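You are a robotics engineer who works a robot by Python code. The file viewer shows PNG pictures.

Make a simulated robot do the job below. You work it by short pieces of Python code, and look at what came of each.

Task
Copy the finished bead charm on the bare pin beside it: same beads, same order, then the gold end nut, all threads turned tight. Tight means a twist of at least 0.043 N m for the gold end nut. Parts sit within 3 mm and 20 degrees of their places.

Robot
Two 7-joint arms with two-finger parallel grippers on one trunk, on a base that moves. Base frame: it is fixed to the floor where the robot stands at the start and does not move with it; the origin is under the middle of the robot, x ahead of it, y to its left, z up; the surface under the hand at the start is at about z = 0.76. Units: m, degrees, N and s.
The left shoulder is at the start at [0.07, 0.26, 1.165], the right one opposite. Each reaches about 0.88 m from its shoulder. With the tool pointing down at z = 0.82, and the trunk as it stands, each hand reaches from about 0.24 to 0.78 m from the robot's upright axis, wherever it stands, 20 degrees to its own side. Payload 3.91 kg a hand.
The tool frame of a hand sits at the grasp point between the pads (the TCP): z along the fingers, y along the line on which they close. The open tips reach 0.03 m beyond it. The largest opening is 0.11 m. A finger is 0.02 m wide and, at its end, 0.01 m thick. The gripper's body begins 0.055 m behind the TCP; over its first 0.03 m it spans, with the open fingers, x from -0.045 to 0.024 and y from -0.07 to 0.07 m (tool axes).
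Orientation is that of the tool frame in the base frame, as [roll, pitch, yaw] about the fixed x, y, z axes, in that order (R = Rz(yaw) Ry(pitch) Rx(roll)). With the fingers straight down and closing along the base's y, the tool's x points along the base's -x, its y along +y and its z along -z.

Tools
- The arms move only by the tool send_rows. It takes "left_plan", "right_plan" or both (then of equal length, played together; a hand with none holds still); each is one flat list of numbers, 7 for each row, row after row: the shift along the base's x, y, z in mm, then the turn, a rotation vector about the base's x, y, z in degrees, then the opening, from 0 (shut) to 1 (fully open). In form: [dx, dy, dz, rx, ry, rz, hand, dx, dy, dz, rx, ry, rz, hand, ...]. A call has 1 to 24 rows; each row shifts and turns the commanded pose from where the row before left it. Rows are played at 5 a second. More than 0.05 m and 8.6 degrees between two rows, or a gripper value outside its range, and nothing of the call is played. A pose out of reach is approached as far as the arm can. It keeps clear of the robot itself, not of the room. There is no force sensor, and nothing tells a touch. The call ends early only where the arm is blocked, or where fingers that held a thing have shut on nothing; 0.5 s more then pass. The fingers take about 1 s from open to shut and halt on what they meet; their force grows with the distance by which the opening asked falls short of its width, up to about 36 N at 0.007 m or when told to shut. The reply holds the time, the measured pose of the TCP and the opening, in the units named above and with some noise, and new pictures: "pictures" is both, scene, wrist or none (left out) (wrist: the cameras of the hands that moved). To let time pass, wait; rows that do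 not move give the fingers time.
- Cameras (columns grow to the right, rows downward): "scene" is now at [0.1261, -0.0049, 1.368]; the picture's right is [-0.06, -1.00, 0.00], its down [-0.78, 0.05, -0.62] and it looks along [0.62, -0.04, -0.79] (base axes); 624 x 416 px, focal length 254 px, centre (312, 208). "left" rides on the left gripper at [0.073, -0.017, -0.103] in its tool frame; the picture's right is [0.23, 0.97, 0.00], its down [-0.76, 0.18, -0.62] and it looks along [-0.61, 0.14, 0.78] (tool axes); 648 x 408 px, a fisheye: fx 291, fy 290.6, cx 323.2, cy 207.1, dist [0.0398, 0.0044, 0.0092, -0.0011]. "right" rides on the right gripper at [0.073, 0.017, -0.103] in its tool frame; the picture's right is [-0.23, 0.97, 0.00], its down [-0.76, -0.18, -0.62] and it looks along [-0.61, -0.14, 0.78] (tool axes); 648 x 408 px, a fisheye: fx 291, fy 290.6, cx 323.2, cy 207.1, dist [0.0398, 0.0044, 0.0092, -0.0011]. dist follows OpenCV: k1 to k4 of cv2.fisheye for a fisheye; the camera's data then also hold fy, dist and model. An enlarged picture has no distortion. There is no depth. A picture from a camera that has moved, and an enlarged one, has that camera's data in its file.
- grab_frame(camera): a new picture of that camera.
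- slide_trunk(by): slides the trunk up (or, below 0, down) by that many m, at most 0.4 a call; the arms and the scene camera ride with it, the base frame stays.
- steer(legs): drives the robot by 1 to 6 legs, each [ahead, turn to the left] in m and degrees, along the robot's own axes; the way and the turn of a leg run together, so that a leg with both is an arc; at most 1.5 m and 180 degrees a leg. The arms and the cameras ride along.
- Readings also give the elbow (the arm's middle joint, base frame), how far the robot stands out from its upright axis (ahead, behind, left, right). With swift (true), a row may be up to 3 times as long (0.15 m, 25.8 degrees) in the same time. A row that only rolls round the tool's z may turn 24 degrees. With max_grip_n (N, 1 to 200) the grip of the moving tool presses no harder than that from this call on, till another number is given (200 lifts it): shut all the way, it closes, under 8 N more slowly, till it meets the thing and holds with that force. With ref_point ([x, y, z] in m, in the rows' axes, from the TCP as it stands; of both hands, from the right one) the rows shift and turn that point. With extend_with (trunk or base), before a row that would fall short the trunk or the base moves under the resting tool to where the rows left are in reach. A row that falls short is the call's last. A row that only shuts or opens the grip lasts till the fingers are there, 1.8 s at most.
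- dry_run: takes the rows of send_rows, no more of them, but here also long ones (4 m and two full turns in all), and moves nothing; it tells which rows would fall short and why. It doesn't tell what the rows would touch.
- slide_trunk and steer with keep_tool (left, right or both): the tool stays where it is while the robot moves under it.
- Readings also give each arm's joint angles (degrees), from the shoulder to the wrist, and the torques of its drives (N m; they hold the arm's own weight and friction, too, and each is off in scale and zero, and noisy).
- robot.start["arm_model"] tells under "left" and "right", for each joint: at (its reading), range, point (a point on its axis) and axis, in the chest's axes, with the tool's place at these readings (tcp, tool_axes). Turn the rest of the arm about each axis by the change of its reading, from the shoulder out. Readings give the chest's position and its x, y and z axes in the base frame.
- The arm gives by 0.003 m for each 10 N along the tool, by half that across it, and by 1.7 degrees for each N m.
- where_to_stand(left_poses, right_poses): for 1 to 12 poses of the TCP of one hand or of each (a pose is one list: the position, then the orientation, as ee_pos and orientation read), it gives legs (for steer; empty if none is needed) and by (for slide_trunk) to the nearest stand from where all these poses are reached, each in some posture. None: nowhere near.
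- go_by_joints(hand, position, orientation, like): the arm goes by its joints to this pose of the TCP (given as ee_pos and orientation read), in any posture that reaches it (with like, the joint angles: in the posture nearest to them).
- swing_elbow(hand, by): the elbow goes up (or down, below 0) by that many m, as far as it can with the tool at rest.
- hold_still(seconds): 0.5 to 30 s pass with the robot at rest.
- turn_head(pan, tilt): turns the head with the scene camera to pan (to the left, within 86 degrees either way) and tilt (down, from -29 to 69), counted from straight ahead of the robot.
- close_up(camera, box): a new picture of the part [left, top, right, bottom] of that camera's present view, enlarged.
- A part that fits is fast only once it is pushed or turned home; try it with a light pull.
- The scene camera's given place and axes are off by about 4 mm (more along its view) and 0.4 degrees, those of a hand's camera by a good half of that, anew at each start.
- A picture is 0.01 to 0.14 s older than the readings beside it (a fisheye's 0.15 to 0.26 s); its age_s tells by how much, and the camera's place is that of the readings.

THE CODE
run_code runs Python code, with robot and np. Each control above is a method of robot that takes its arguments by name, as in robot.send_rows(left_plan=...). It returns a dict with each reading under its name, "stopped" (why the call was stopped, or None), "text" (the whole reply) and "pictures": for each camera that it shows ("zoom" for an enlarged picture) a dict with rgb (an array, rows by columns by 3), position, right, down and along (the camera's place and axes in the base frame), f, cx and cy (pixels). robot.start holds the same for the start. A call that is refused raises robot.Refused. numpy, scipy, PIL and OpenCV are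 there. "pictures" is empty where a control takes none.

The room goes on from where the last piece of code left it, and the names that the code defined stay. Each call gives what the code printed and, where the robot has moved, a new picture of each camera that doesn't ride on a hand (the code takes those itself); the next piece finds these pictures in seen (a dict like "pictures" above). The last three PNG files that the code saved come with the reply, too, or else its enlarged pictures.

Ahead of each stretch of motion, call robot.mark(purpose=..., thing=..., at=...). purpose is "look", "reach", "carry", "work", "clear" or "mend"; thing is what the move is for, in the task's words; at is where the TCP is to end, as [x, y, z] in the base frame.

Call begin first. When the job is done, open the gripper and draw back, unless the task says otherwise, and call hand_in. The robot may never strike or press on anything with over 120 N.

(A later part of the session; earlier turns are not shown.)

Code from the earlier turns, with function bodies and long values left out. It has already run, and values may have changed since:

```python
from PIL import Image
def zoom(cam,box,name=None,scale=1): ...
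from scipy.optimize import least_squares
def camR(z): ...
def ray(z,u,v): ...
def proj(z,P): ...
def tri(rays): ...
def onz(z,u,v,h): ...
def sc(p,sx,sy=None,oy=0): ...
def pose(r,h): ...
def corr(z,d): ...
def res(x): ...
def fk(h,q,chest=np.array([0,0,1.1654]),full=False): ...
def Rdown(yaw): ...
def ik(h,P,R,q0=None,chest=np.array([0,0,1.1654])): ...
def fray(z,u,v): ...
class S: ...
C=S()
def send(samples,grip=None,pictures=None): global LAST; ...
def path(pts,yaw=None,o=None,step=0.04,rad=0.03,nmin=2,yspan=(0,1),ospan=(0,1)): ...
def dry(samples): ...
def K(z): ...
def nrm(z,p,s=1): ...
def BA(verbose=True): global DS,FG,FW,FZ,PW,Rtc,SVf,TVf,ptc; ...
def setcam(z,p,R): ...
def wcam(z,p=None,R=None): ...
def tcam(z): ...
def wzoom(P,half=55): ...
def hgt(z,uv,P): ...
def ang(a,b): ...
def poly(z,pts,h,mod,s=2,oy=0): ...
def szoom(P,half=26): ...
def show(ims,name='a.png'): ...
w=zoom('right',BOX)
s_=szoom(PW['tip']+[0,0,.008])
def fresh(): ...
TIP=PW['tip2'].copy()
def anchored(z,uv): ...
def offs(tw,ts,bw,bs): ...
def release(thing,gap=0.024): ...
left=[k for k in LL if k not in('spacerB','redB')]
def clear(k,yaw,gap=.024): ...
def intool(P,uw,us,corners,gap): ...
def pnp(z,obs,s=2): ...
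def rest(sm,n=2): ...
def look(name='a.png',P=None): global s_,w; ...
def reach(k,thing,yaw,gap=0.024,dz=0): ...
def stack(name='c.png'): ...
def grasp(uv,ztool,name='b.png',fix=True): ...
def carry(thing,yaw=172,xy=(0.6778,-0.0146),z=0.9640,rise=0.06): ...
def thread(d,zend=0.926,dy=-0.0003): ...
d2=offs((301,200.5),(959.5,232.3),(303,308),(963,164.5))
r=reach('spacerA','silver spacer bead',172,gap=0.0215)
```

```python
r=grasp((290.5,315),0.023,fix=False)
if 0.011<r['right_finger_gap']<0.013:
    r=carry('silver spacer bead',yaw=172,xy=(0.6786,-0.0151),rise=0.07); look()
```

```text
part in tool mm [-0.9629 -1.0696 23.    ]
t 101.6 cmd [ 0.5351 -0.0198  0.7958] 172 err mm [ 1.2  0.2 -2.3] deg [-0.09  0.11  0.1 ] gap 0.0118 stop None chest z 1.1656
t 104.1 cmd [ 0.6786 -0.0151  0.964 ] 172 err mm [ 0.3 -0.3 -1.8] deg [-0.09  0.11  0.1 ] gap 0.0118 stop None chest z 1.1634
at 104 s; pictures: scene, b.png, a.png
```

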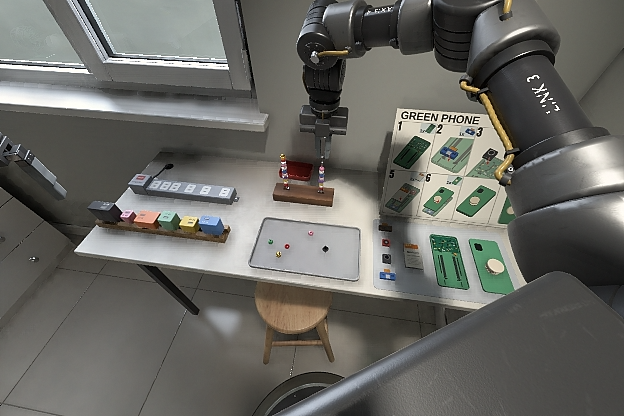

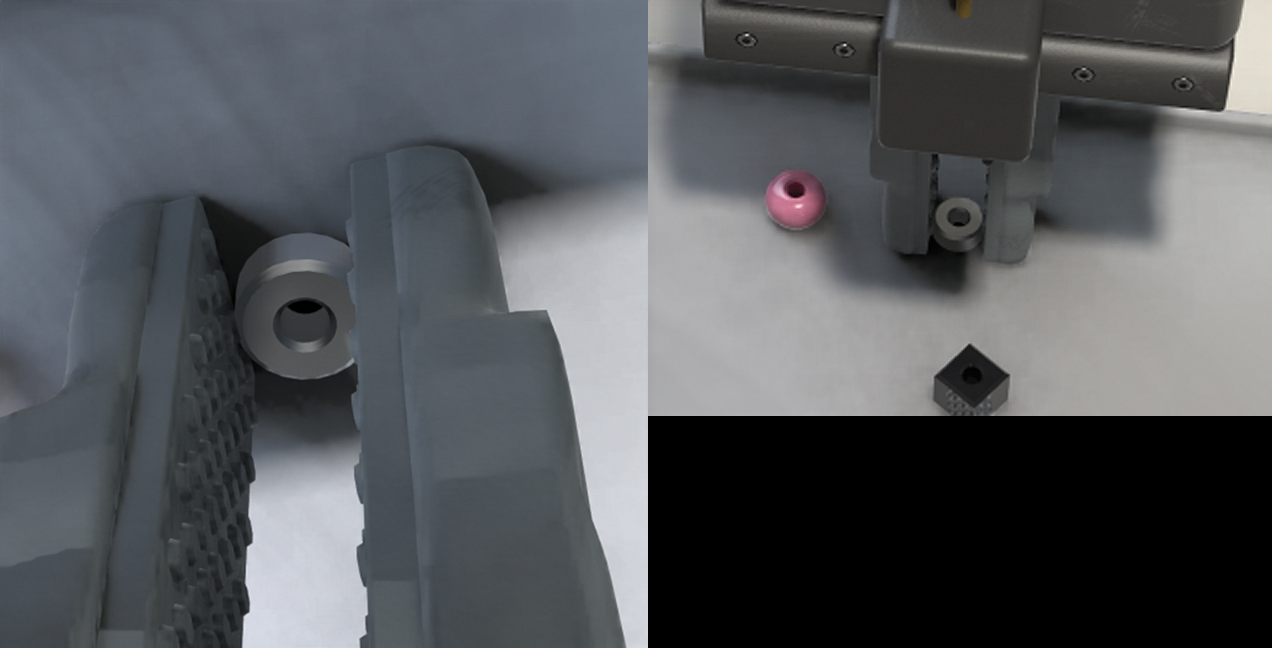

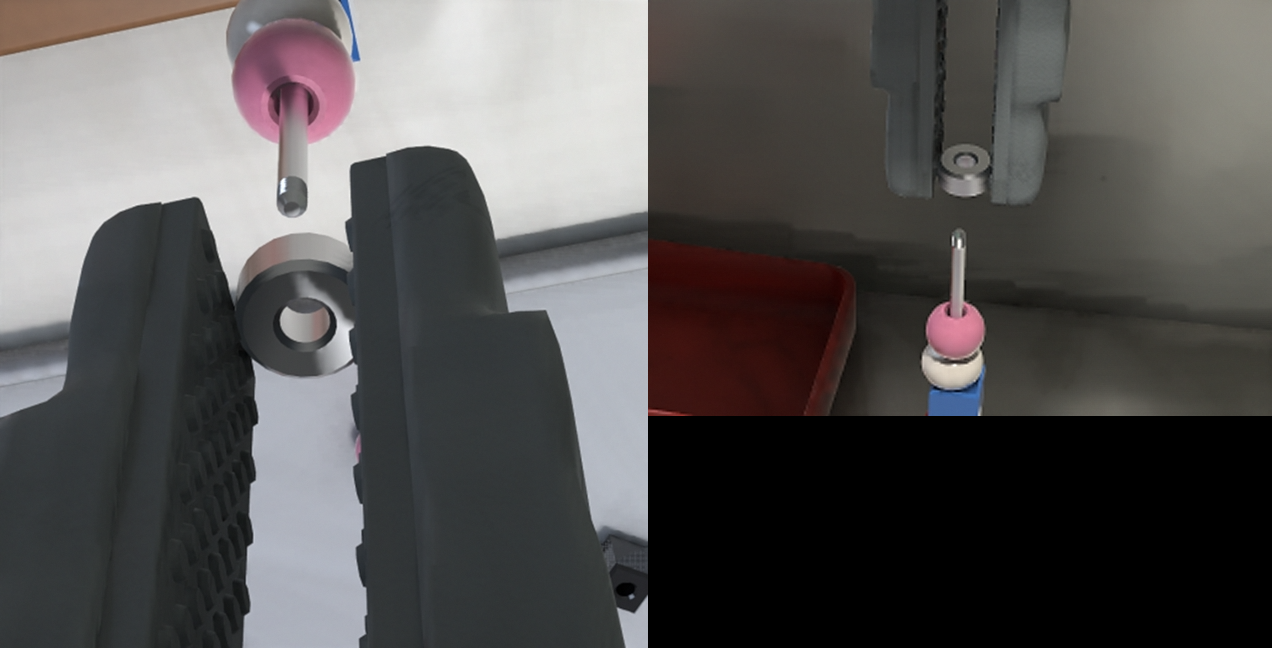

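```python
d1=offs((292,209),(958.5,231.3),(305,324.5),(966,160.5))
if np.linalg.norm(d1[:2])<0.003: r=thread(d1*[1,.7,1],0.933,dy=-0.0002)
```

```text
part-tip mm [-0.82 -1.1  20.73] ray miss 0.04 wrist shift [ 0.22 -0.33 -0.18]
t 105.8 cmd [ 0.6793 -0.0146  0.933 ] 172 err mm [ 2.   1.9 -0.3] deg [-0.09  0.11  0.1 ] gap 0.0118 stop None chest z 1.1634
[22.02, 1.11, 6.34, -1.43, -0.05, 0.09, -0.05]
at 106 s; pictures: scene, a.png
```

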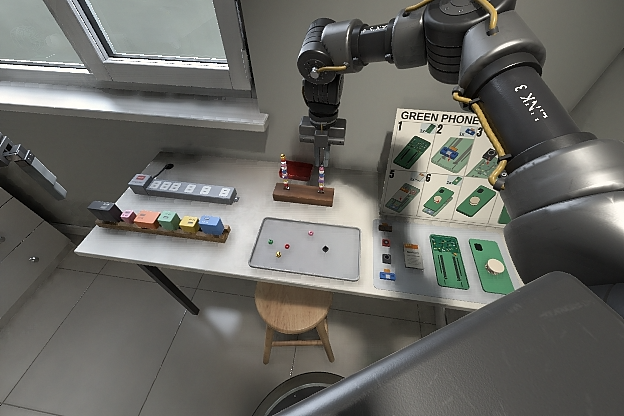

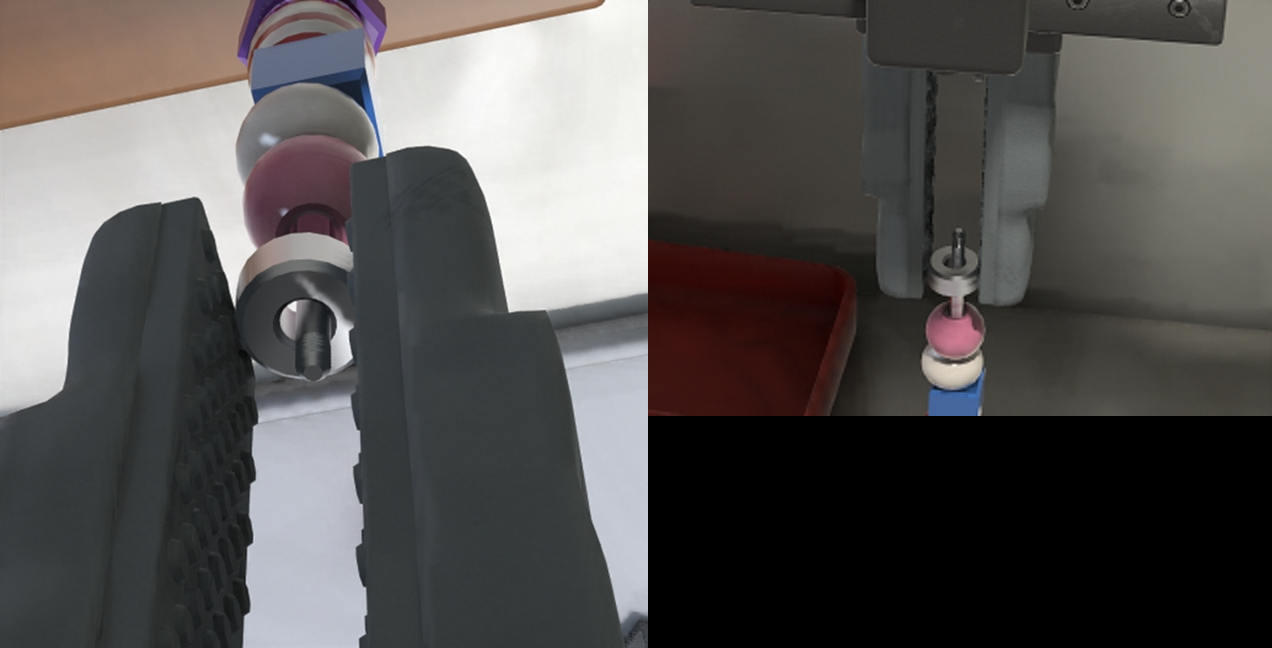

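```python
r=release('silver spacer bead',gap=0.024); left.remove('spacerA'); stack()
OFF=np.array([0.0,0.0012,-0.0007])
r=reach('redA','red round bead',172,gap=0.024)
look(P=PW['redA']); print(r['right_joint torques'])
print(proj(tcam(w),[0,0,0.018]))
```

```text
t 106.4 cmd [ 0.6793 -0.0146  0.933 ] 172 err mm [-0.6  2.  -0.3] deg [-0.1   0.01  0.1 ] gap 0.024 stop None chest z 1.1634
t 109.3 cmd [0.4974 0.0827 0.796 ] 172 err mm [ 1.4  1.2 -1. ] deg [-0.09  0.11  0.1 ] gap 0.024 stop None chest z 1.166
[20.8, 2.83, 6.65, -0.65, -0.14, 0.04, -0.15]
[299.4883 334.201 ]
at 109 s; pictures: scene, c.png, a.png
```

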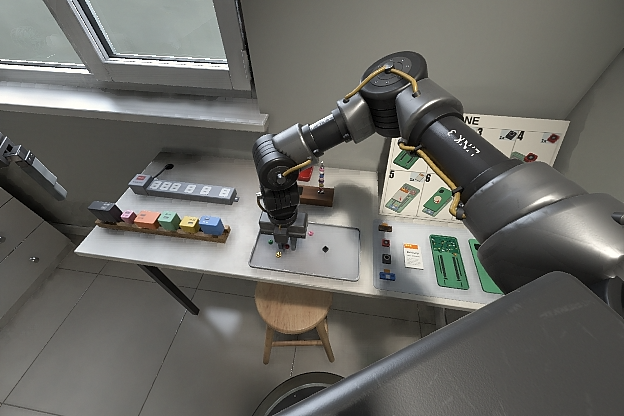

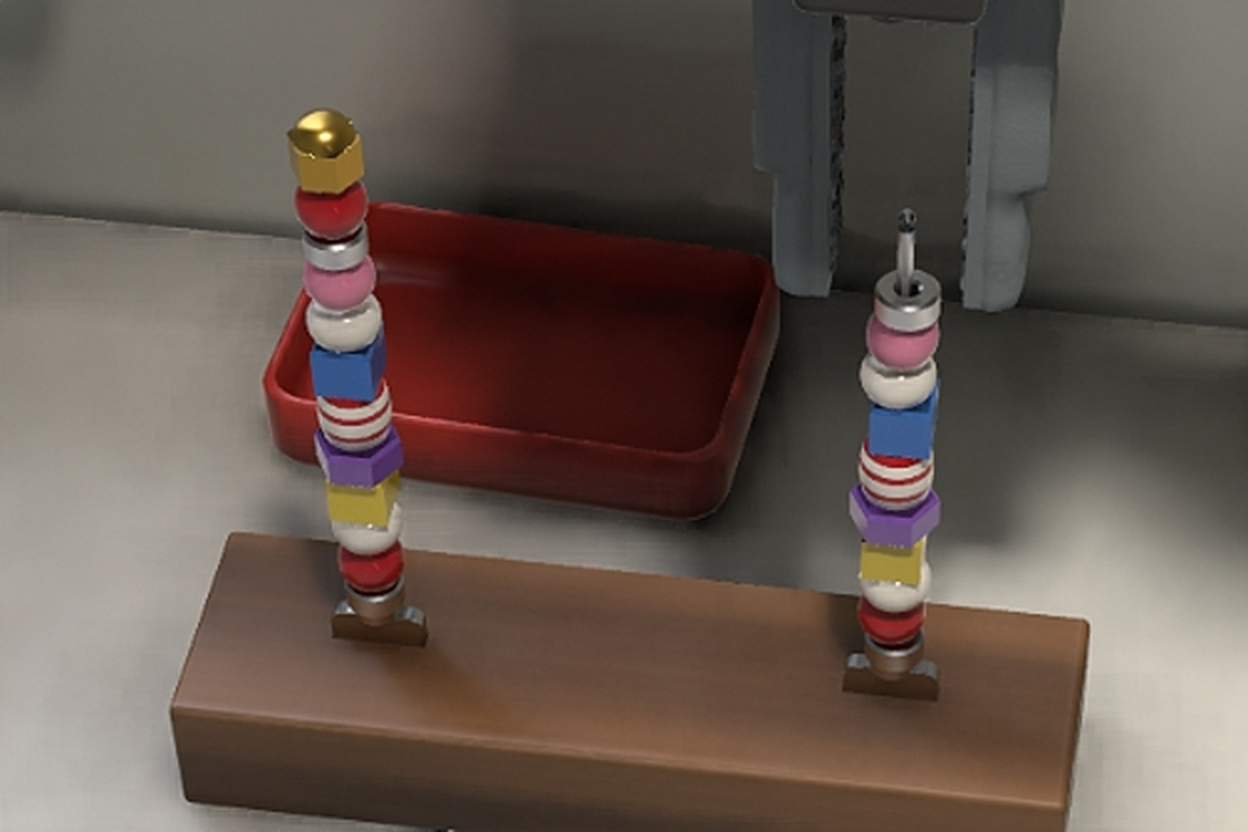

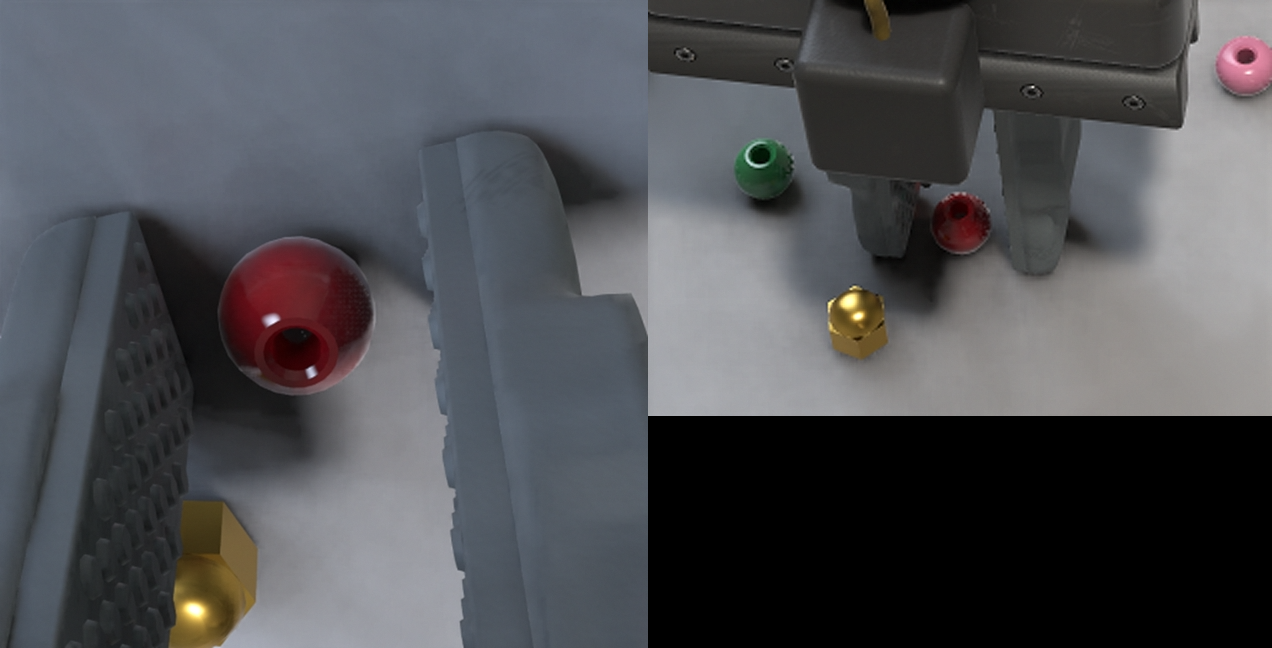

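```python
def anch(z,uv,P):
    o,d=ray(z,*uv); e=(P-o)-d*((P-o)@d); z2=dict(z); z2['position']=o+e; return z2
SN=anch(s_,(960-648,208),PW['redA']); WN=anch(wcam(w),(296.5,349),PW['redA'])
FL=0.7660
def hexpts(x,y,a,R,z): return [np.array([x+R*np.cos(np.radians(a+60*i)),y+R*np.sin(np.radians(a+60*i)),z]) for i in range(6)]
obs=[(SN,(831-648,347),0),(SN,(858-648,359),0),(SN,(886-648,346),0),(SN,(828-648,325),1),(SN,(857-648,339),1),(SN,(885-648,325),1),(SN,(856-648,286),1),(WN,(222,501),0),(WN,(257,547),0),(WN,(221,554),1),(WN,(256,601),1)]
def f(x):
    out=[]
    for z,uv,t in obs:
        e=[proj(z,p)-uv for p in hexpts(x[0],x[1],x[2],x[3],x[4] if t else FL)]; out+=list(min(e,key=np.linalg.norm))
    return out
s=least_squares(f,[.4718,.1055,3,.007,.776],x_scale=[1e-3,1e-3,1,1e-3,1e-3]); print(s.x,np.round(s.fun,1)); NUT=s.x
r=grasp((296.5,349),0.018,fix=False)
if 0.012<r['right_finger_gap']<0.015:
    r=carry('red round bead',yaw=172,xy=(0.6788,-0.0151),rise=0.07); look()
```

```text
[0.4726 0.1059 4.229  0.007  0.7744] [ 1.4  0.4  1.9  0.3  1.3 -2.8  0.3  3.4 -1.   1.3 -1.3 -0.8  0.  -1.3  2.4 -1.3 -1.2  1.1 -0.1 -0.7 -2.3  1.4]
part in tool mm [-1.3953 -0.5991 18.    ]
t 110.7 cmd [0.4974 0.0827 0.796 ] 172 err mm [ 1.5  1.6 -1.1] deg [-0.09  0.11  0.1 ] gap 0.0128 stop None chest z 1.166
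t 113.6 cmd [ 0.6788 -0.0151  0.964 ] 172 err mm [0.1 1.3 0.5] deg [-0.09  0.11  0.1 ] gap 0.0128 stop None chest z 1.1663
at 114 s; pictures: scene, b.png, a.png
```

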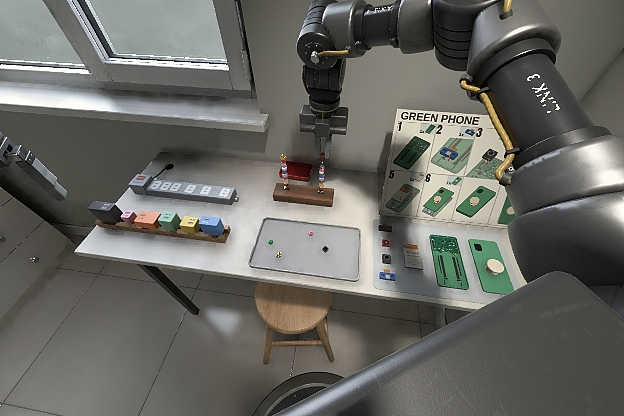

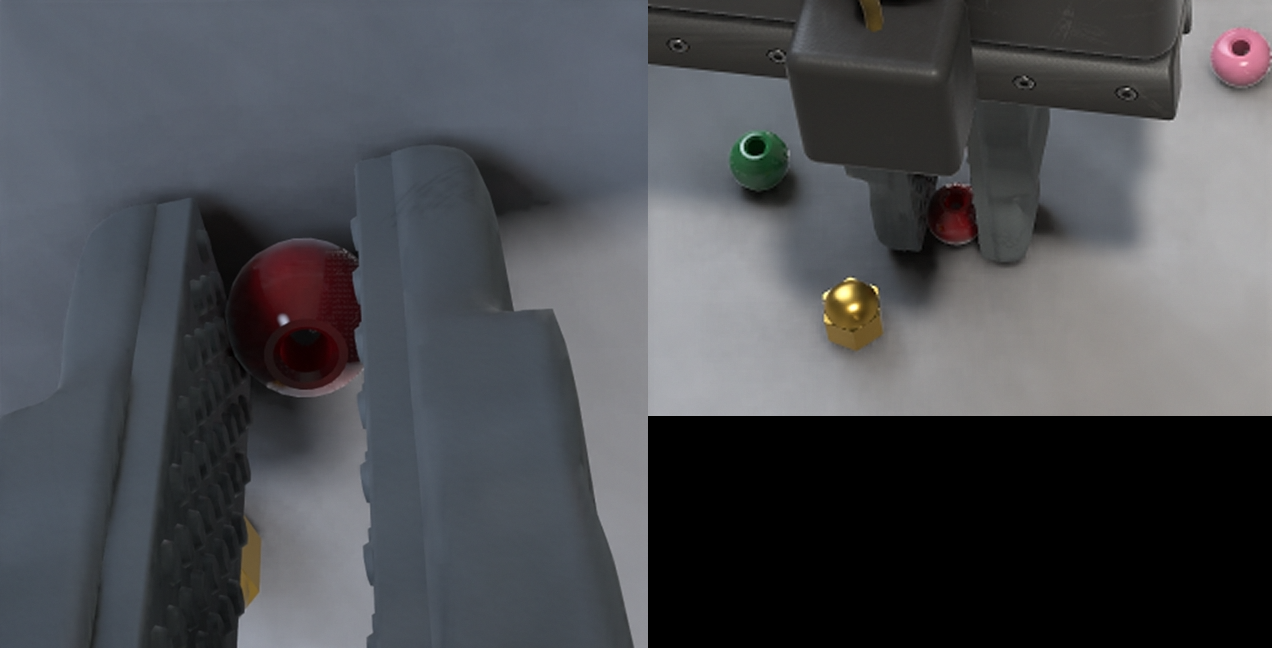

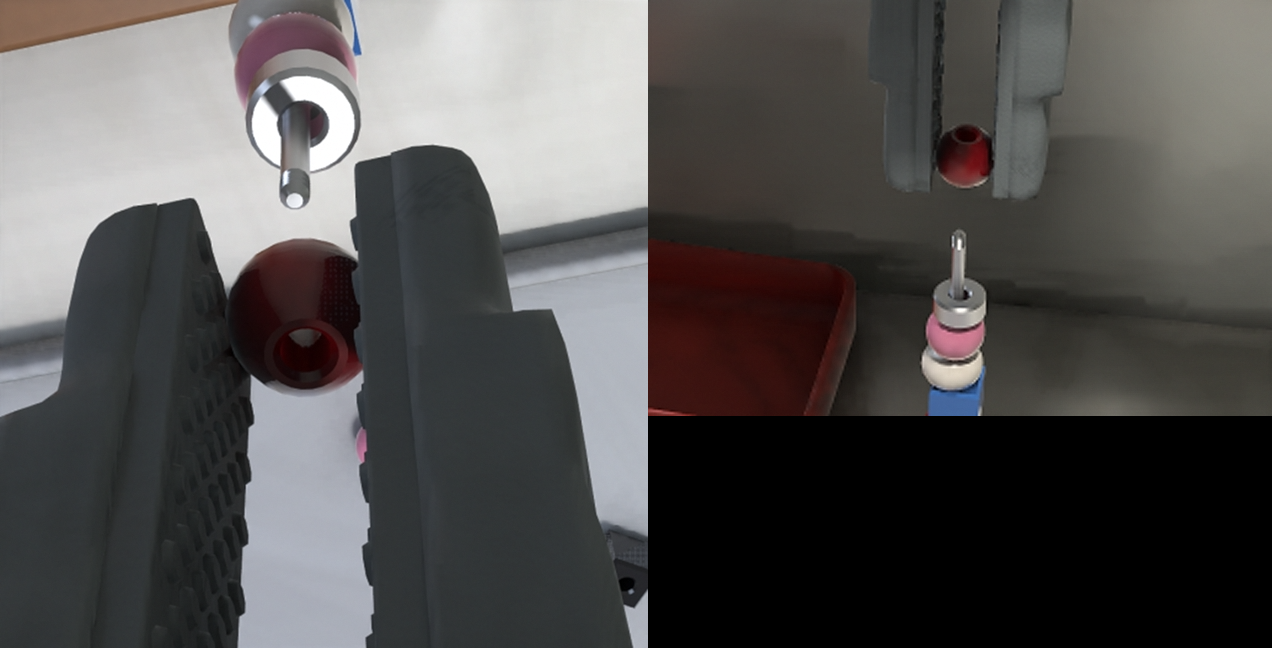

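```python
d1=offs((294.5,200.5),(959,232),(306,357),(967,134))
d2=offs((294.5,200.5),(959,232),(306,317),(965.7,156.5))
if np.linalg.norm(d2[:2])<0.003: r=thread(d2*[1,.6,1],0.9355,dy=-0.0002)
```

```text
part-tip mm [-0.47 -1.08 27.99] ray miss 0.11 wrist shift [-0.53  0.15  0.29]
part-tip mm [-0.38 -1.1  21.7 ] ray miss 0.23 wrist shift [-0.53  0.15  0.29]
t 115.3 cmd [ 0.6791 -0.0147  0.9355] 172 err mm [0.3 2.5 0.5] deg [-0.09  0.11  0.1 ] gap 0.0128 stop None chest z 1.1663
[22.33, 2.05, 6.86, -1.63, 0.07, -0.1, -0.09]
at 115 s; pictures: scene, a.png
```

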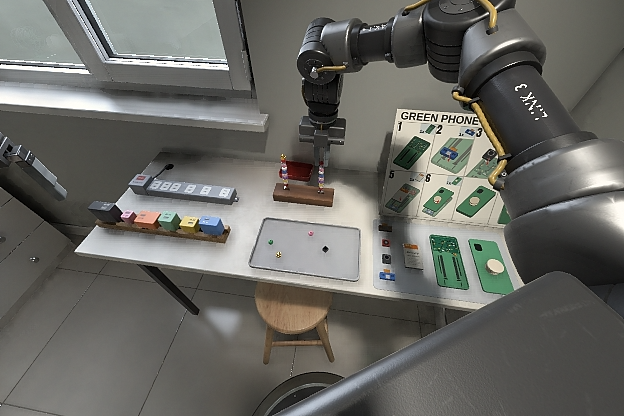

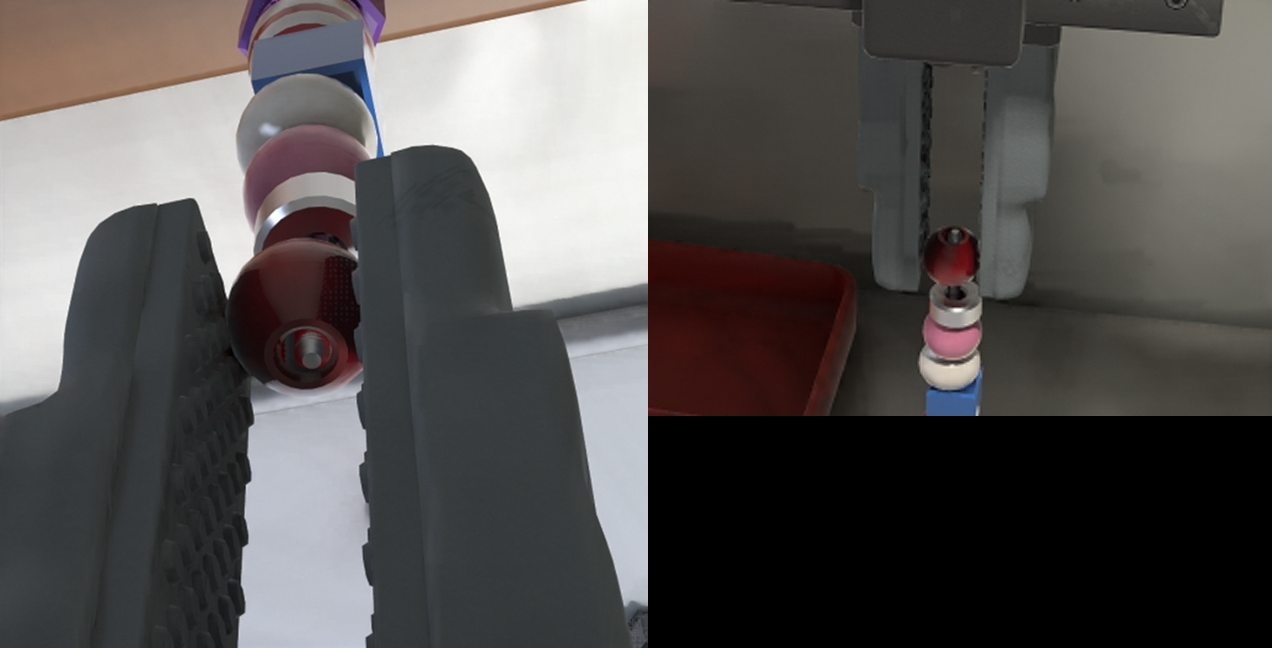

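```python
r=release('red round bead',gap=0.024); left.remove('redA')
PW['nut']=np.array([NUT[0],NUT[1],NUT[4]])
OFF=np.array([0.0003,0.0012,-0.0007])
r=reach('nut','gold end nut',244.2,gap=0.024)
look(P=PW['nut']); print(r['right_joint torques'],r['right_joint angles']); zz=stack()
print(proj(tcam(w),[0,0,0.0294-.0084]))
```

```text
t 115.9 cmd [ 0.6791 -0.0147  0.9355] 172 err mm [0.6 2.5 0.3] deg [-0.09  0.11  0.1 ] gap 0.0235 stop None chest z 1.1663
t 120.1 cmd [0.4723 0.1047 0.796 ] 244.2 err mm [ 0.5  1.1 -1.2] deg [-0.05  0.13 -0.1 ] gap 0.0235 stop None chest z 1.1665
[18.98, 2.97, 6.67, 0.13, 0.11, 0.14, -0.03] [97.1, 5.5, -124.9, 99.4, -55.3, 1.8, -39.8]
[299.6501 315.5417]
at 120 s; pictures: scene, a.png, c.png
```

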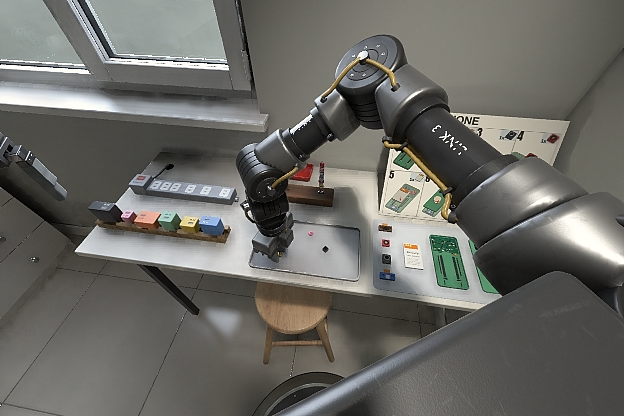

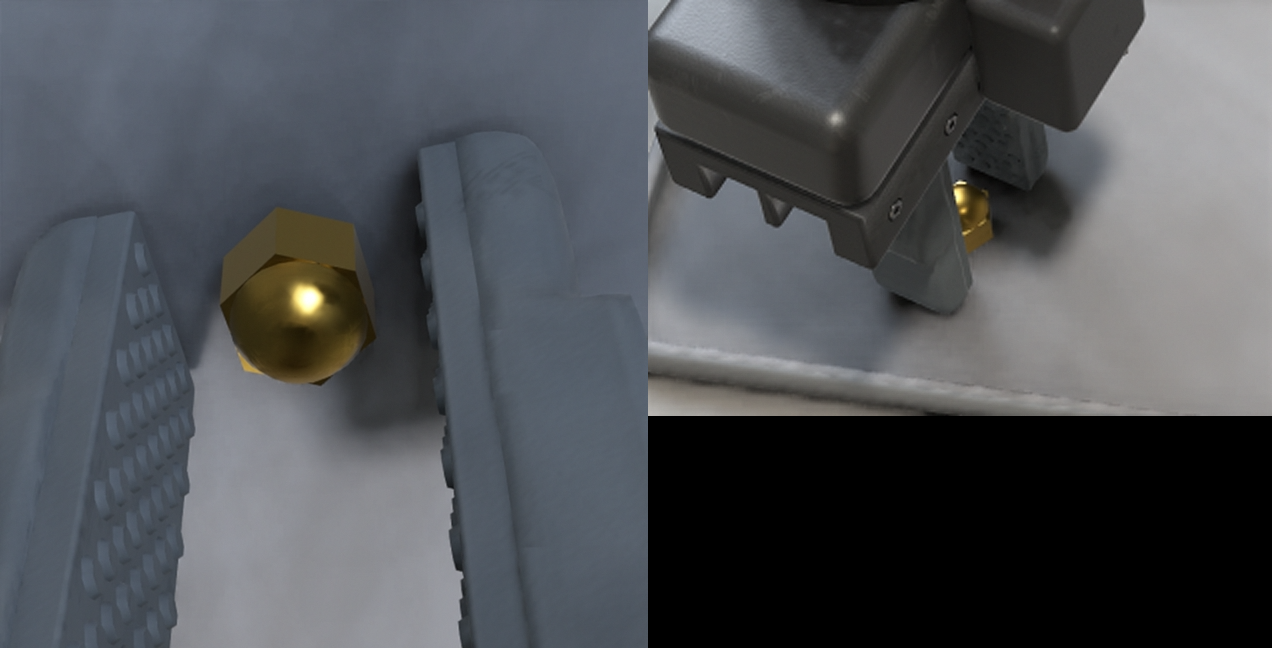

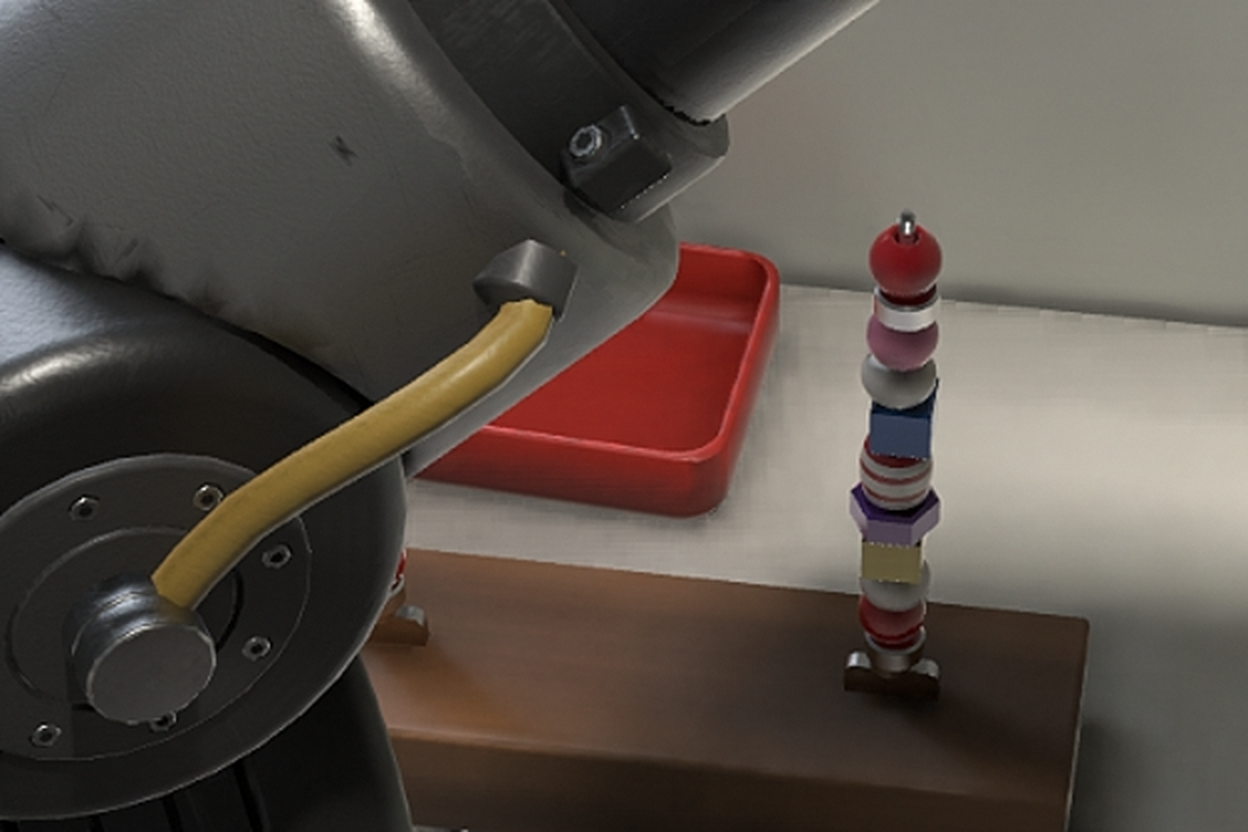

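```python
r=grasp((299,321),0.021,fix=False); wN0=w
if 0.011<r['right_finger_gap']<0.013:
    robot.mark(purpose='carry',thing='gold end nut',at=[0.678,-0.014,0.947])
    H=np.array([0.6778,-0.0152,0.9640]); d=H[:2]-C.p[:2]; d/=np.linalg.norm(d)
    sm=rest(path([C.p+[0,0,.07],np.r_[H[:2]-d*.055,H[2]+.012],H+[0,0,.016],H+[0,0,.005]],yaw=328,rad=0.04,yspan=(.03,1))+[(H,328,0.0)])
    t=dry(sm); print(len(sm),t)
    if 'every row' in t:
        r=send(sm); look(); print(r['text'])
        Image.fromarray(s_['rgb'][90:290,200:420]).resize((1100,1000),Image.LANCZOS).save('c.png')
```

```text
part in tool mm [-0.5256 -0.1844 21.    ]
t 121.5 cmd [0.4723 0.1047 0.796 ] 244.2 err mm [ 0.1  1.6 -0.9] deg [-0.05  0.13 -0.1 ] gap 0.012 stop None chest z 1.1665
15 every row is in reach
t 124.6 cmd [ 0.6778 -0.0152  0.964 ] 328 err mm [ 2.2  1.8 -1.1] deg [-0.17  0.11 -0.3 ] gap 0.012 stop None chest z 1.1656
clock: 124.6
left_ee_pos: [0.4001, 0.4898, 1.0866]
left_orientation: [-180.0, -0.1, -157.8]
left_finger_gap: 0.1099
left_joint angles: [126.0, 31.9, -117.7, 89.3, -83.7, 30.0, 141.6]
left_joint torques: [27.7, -2.83, 5.95, -3.96, -0.13, 0.17, -0.11]
left_elbow: [0.1603, 0.5378, 1.3528]
right_ee_pos: [0.68, -0.0134, 0.9629]
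right_orientation: [-179.8, 0.0, 147.7]
right_finger_gap: 0.012
right_joint angles: [115.8, 19.0, -135.5, 76.9, -59.5, 31.6, -159.1]
right_joint torques: [22.01, 1.36, 5.72, -3.58, -0.03, 0.01, -0.03]
right_elbow: [0.5126, -0.1831, 1.3031]
right joints allow a turn about the tool's z of: [340.0, -20.0]
trunk travel left (down, up): [-0.675, 0.265]
robot x, y, heading: [-0.0026, -0.002, 22.2]
stands out: [0.685, 0.284, 0.519, 0.446]
chest position: [-0.0006, -0.0002, 1.1656]
chest axes: [[0.9268, 0.3757, -0.0003], [-0.3757, 0.9268, 0.0], [0.0003, 0.0001, 1.0]]
head pan, tilt: [-22.9, 50.1]
at 125 s; pictures: scene, b.png, a.png, c.png
```

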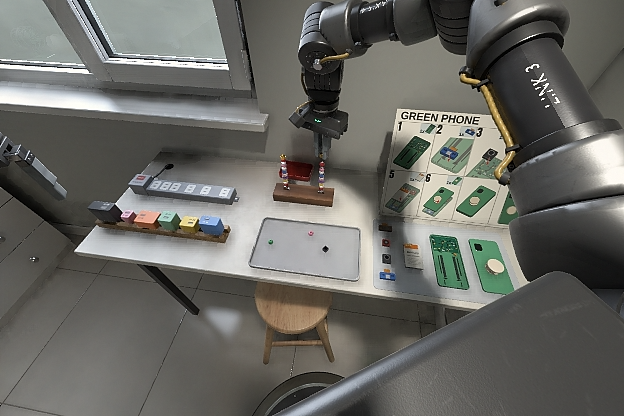

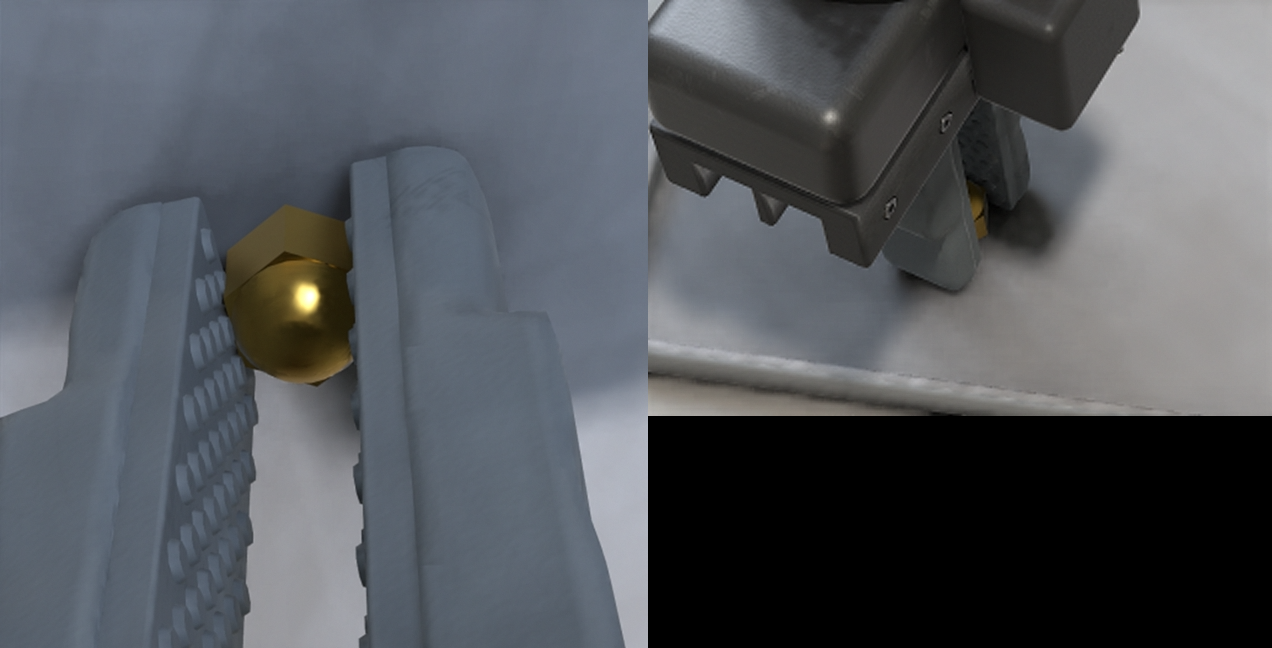

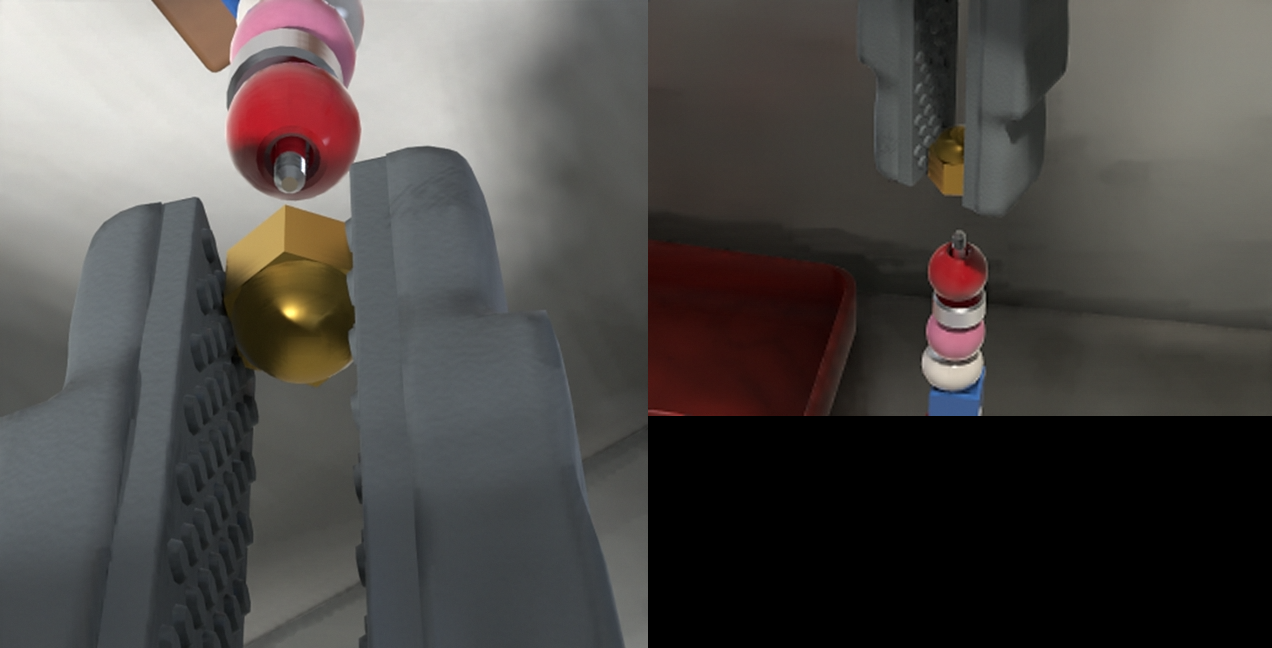

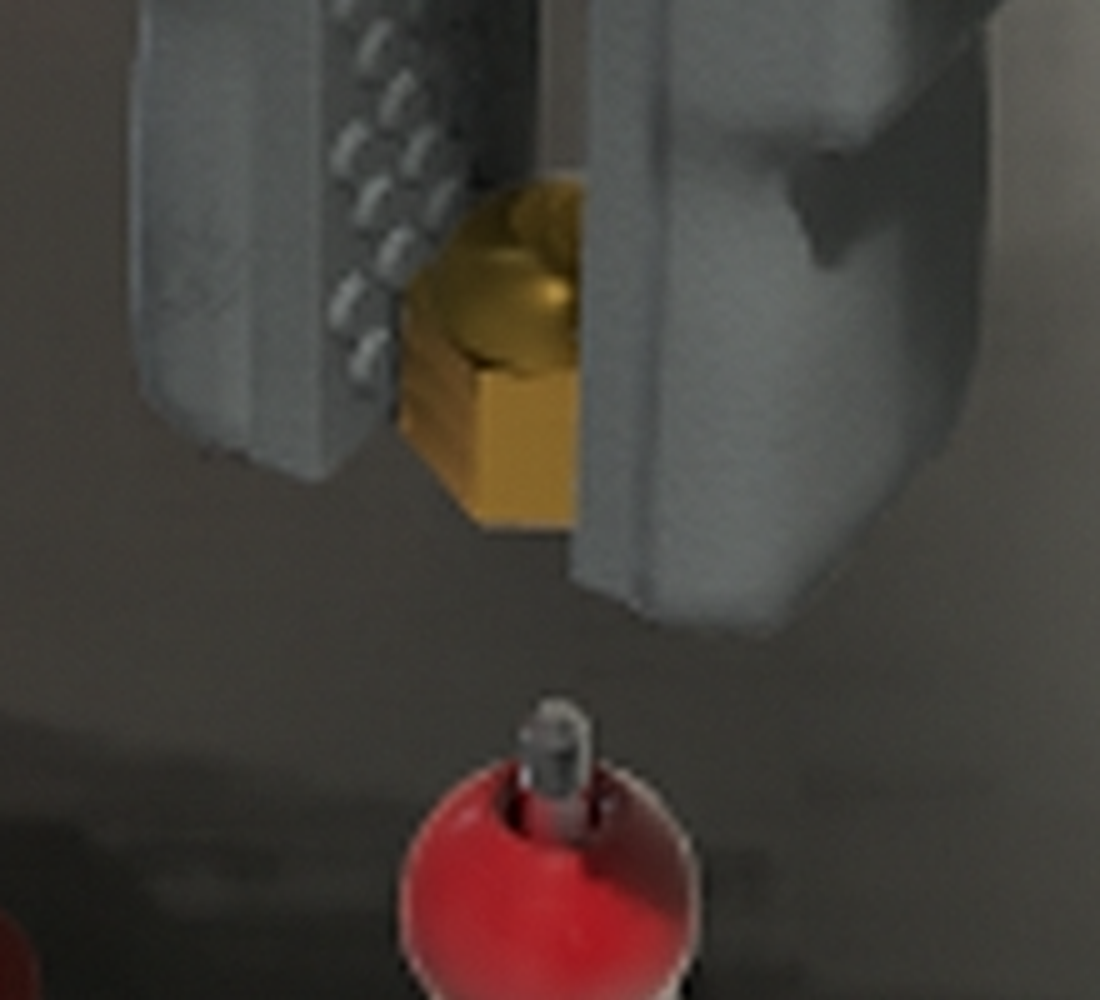

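```python
def cp(p,o=(200,90),k=5): return (o[0]+(p[0]+.5)/k-.5,o[1]+(p[1]+.5)/k-.5)
Sx=anchored(s_,cp((555,712))); Rm=pose(r,'right')[1]
def f(x):
    p=C.p+x[:3]; W=wcam(w,p,Rm); out=list((proj(W,TIP)-(290.5,184.5))/.7)
    for sy,uv in ((1,(318,483)),(-1,(571,581))): out+=list((proj(Sx,p+Rm@np.array([FW,sy*(.006+FG),FZ]))-cp(uv))/1.)
    B=hexpts(x[3],x[4],x[6],x[7],x[5]); Tp=hexpts(x[3],x[4],x[6],x[7],x[5]-x[8])
    for P,uv in ((B[0],(286,206)),(Tp[0],(284,251)),(B[5],(227,251)),(Tp[5],(224,300)),(Tp[3],(318,386))): out+=list((proj(W,p+Rm@P)-uv)/1.)
    for P,uv in ((B[0],(480,528)),(Tp[0],(481,370)),(B[1],(401,428))): out+=list((proj(Sx,p+Rm@P)-cp(uv))/.6)
    return out+[(x[5]-.029)/.0006,x[4]/.0002]
s=least_squares(f,[0,0,0,0,0,.029,0,.007,.0084],x_scale=[1e-3]*6+[1,1e-3,1e-3]); x=s.x
print(np.round(x*1000,2),np.round(s.fun,1)); NT=x[3:6].copy()
dN=C.p+x[:3]+Rm@NT-TIP; print('nut bottom - tip',dN*1000)
offs((290.5,184.5),np.add(cp((555,712)),(648,0)),(293.5,131),(958,271.5))
```

```text
[   0.46    1.86   -0.73   -0.71    0.03   29.51 1299.19    7.07    8.3 ] [-0.7  1.7 -0.4 -0.5  1.7  0.1 -0.6 -2.   0.3 -0.   0.6  0.2 -0.1 -0.7  0.5  0.8 -0.  -2.9  0.9  0.1  1.5  1.1  0.9  0.1]
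nut bottom - tip [ 1.7853  0.0133 14.3851]
part-tip mm [  0.23   0.06 -12.01] ray miss 0.3 wrist shift [ 0.36  1.69 -0.51]
at 125 s; pictures: none, as the robot has not moved
```

```python
xy=C.p[:2]-dN[:2]*[0.9,1]; z0=C.p[2]
r=send(rest([(np.r_[xy,z0-dz],328,0.0) for dz in (.003,.008,.0115,.013)])); look(); print(r['right_joint torques'])
def big(name='c.png',o=(200,130)): Image.fromarray(s_['rgb'][o[1]:o[1]+200,o[0]:o[0]+220]).resize((1100,1000),Image.LANCZOS).save(name)
big()
```

```text
t 125.9 cmd [ 0.6762 -0.0152  0.951 ] 328 err mm [ 0.1  1.8 -1.7] deg [-0.17  0.11 -0.3 ] gap 0.012 stop None chest z 1.1656
[22.46, 1.32, 5.2, -3.3, -0.12, 0.0, -0.13]
at 126 s; pictures: scene, a.png, c.png
```

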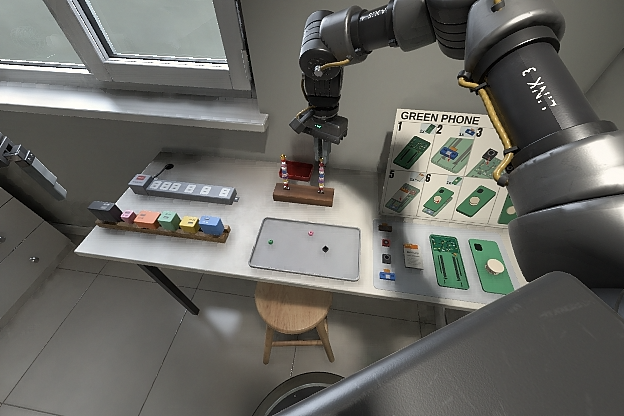

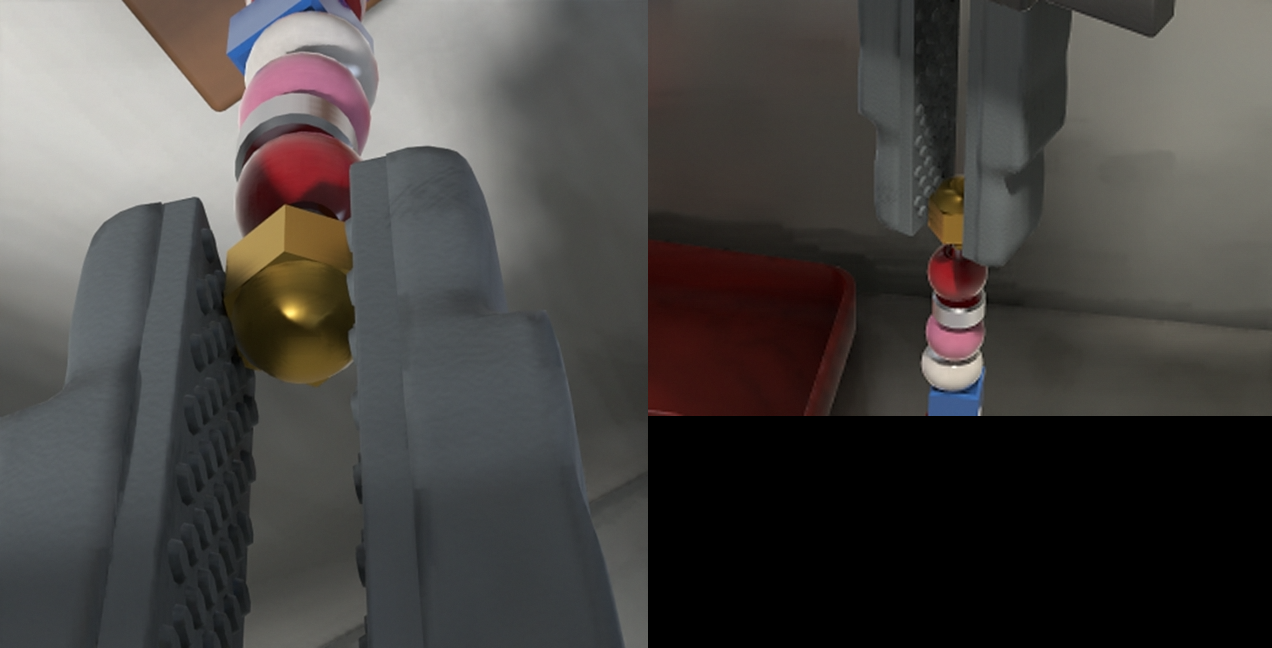

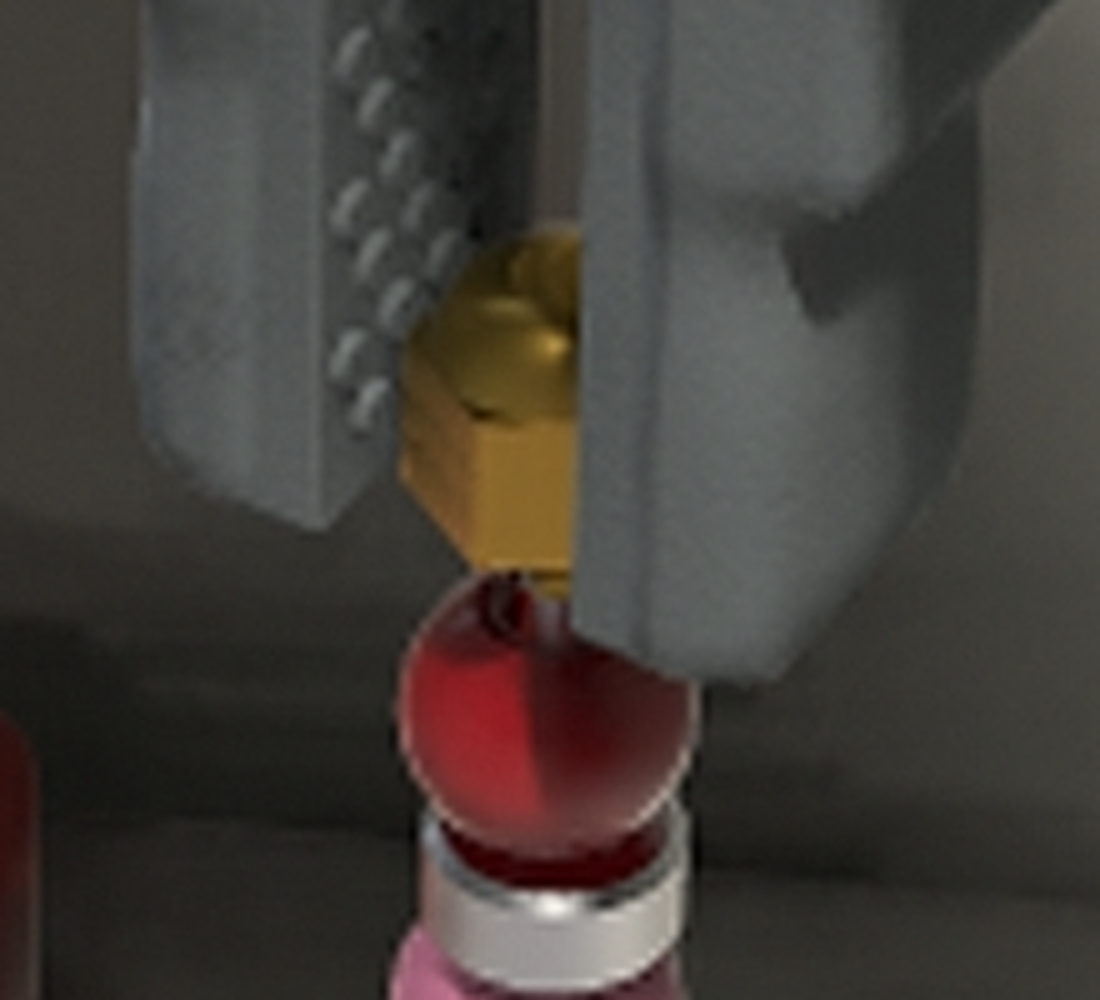

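```python
RED=TIP+np.array([.00023,.00006,-.0120])
def nutpos(r,wtop,sred,svert,vi=0,o=(200,130),NTl=None):
    NTl=NT if NTl is None else NTl
    Sx=anch(s_,cp(sred,o),RED); Rm=pose(r,'right')[1]
    def f(t):
        p=C.p+t; W=wcam(w,p,Rm); c=proj(W,RED); rad=RR_*w['f']/np.linalg.norm(RED-W['position'])
        B=hexpts(NTl[0],NTl[1],1.3,.00707,NTl[2])
        return list(c-[0,rad]-wtop)+list(proj(Sx,p+Rm@B[vi])-cp(svert,o)+[0,1.7])
    s=least_squares(f,np.zeros(3),x_scale=1e-3); d=C.p+s.x+Rm@NTl-TIP; print('tool-cmd',np.round(s.x*1000,2),'nut-tip',np.round(d*1000,2),np.round(s.fun,1)); return d
RR_=(131-62.5)/w['f']*np.linalg.norm(RED-(np.array([0.6778,-0.0152,0.964])+x[:3]+Rm@ptc)); print(RR_)
d=nutpos(r,(306,131),(548,709),(478,573))
```

```text
0.007245214225821553
tool-cmd [ 0.08  1.95 -0.44] nut-tip [-0.2   0.09  1.68] [ 0.1 -0.3 -0.7  0.4]
at 126 s; pictures: none, as the robot has not moved
```

```python
robot.mark(purpose='work',thing='gold end nut',at=[0.6763,-0.0152,0.945])
z0=C.p[2]; xy=C.p[:2].copy()
r=send(rest([(np.r_[xy,z0-dz],328,0.0) for dz in (.0015,.003,.004)])); look(); print(r['right_joint torques']); big()
```

```text
t 127.1 cmd [ 0.6762 -0.0152  0.947 ] 328 err mm [1.5 2.4 0.4] deg [-0.08  0.05  0.1 ] gap 0.012 stop None chest z 1.1656
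[21.38, 0.98, 4.74, -1.62, 0.05, 0.07, -0.15]
at 127 s; pictures: scene, a.png, c.png
```

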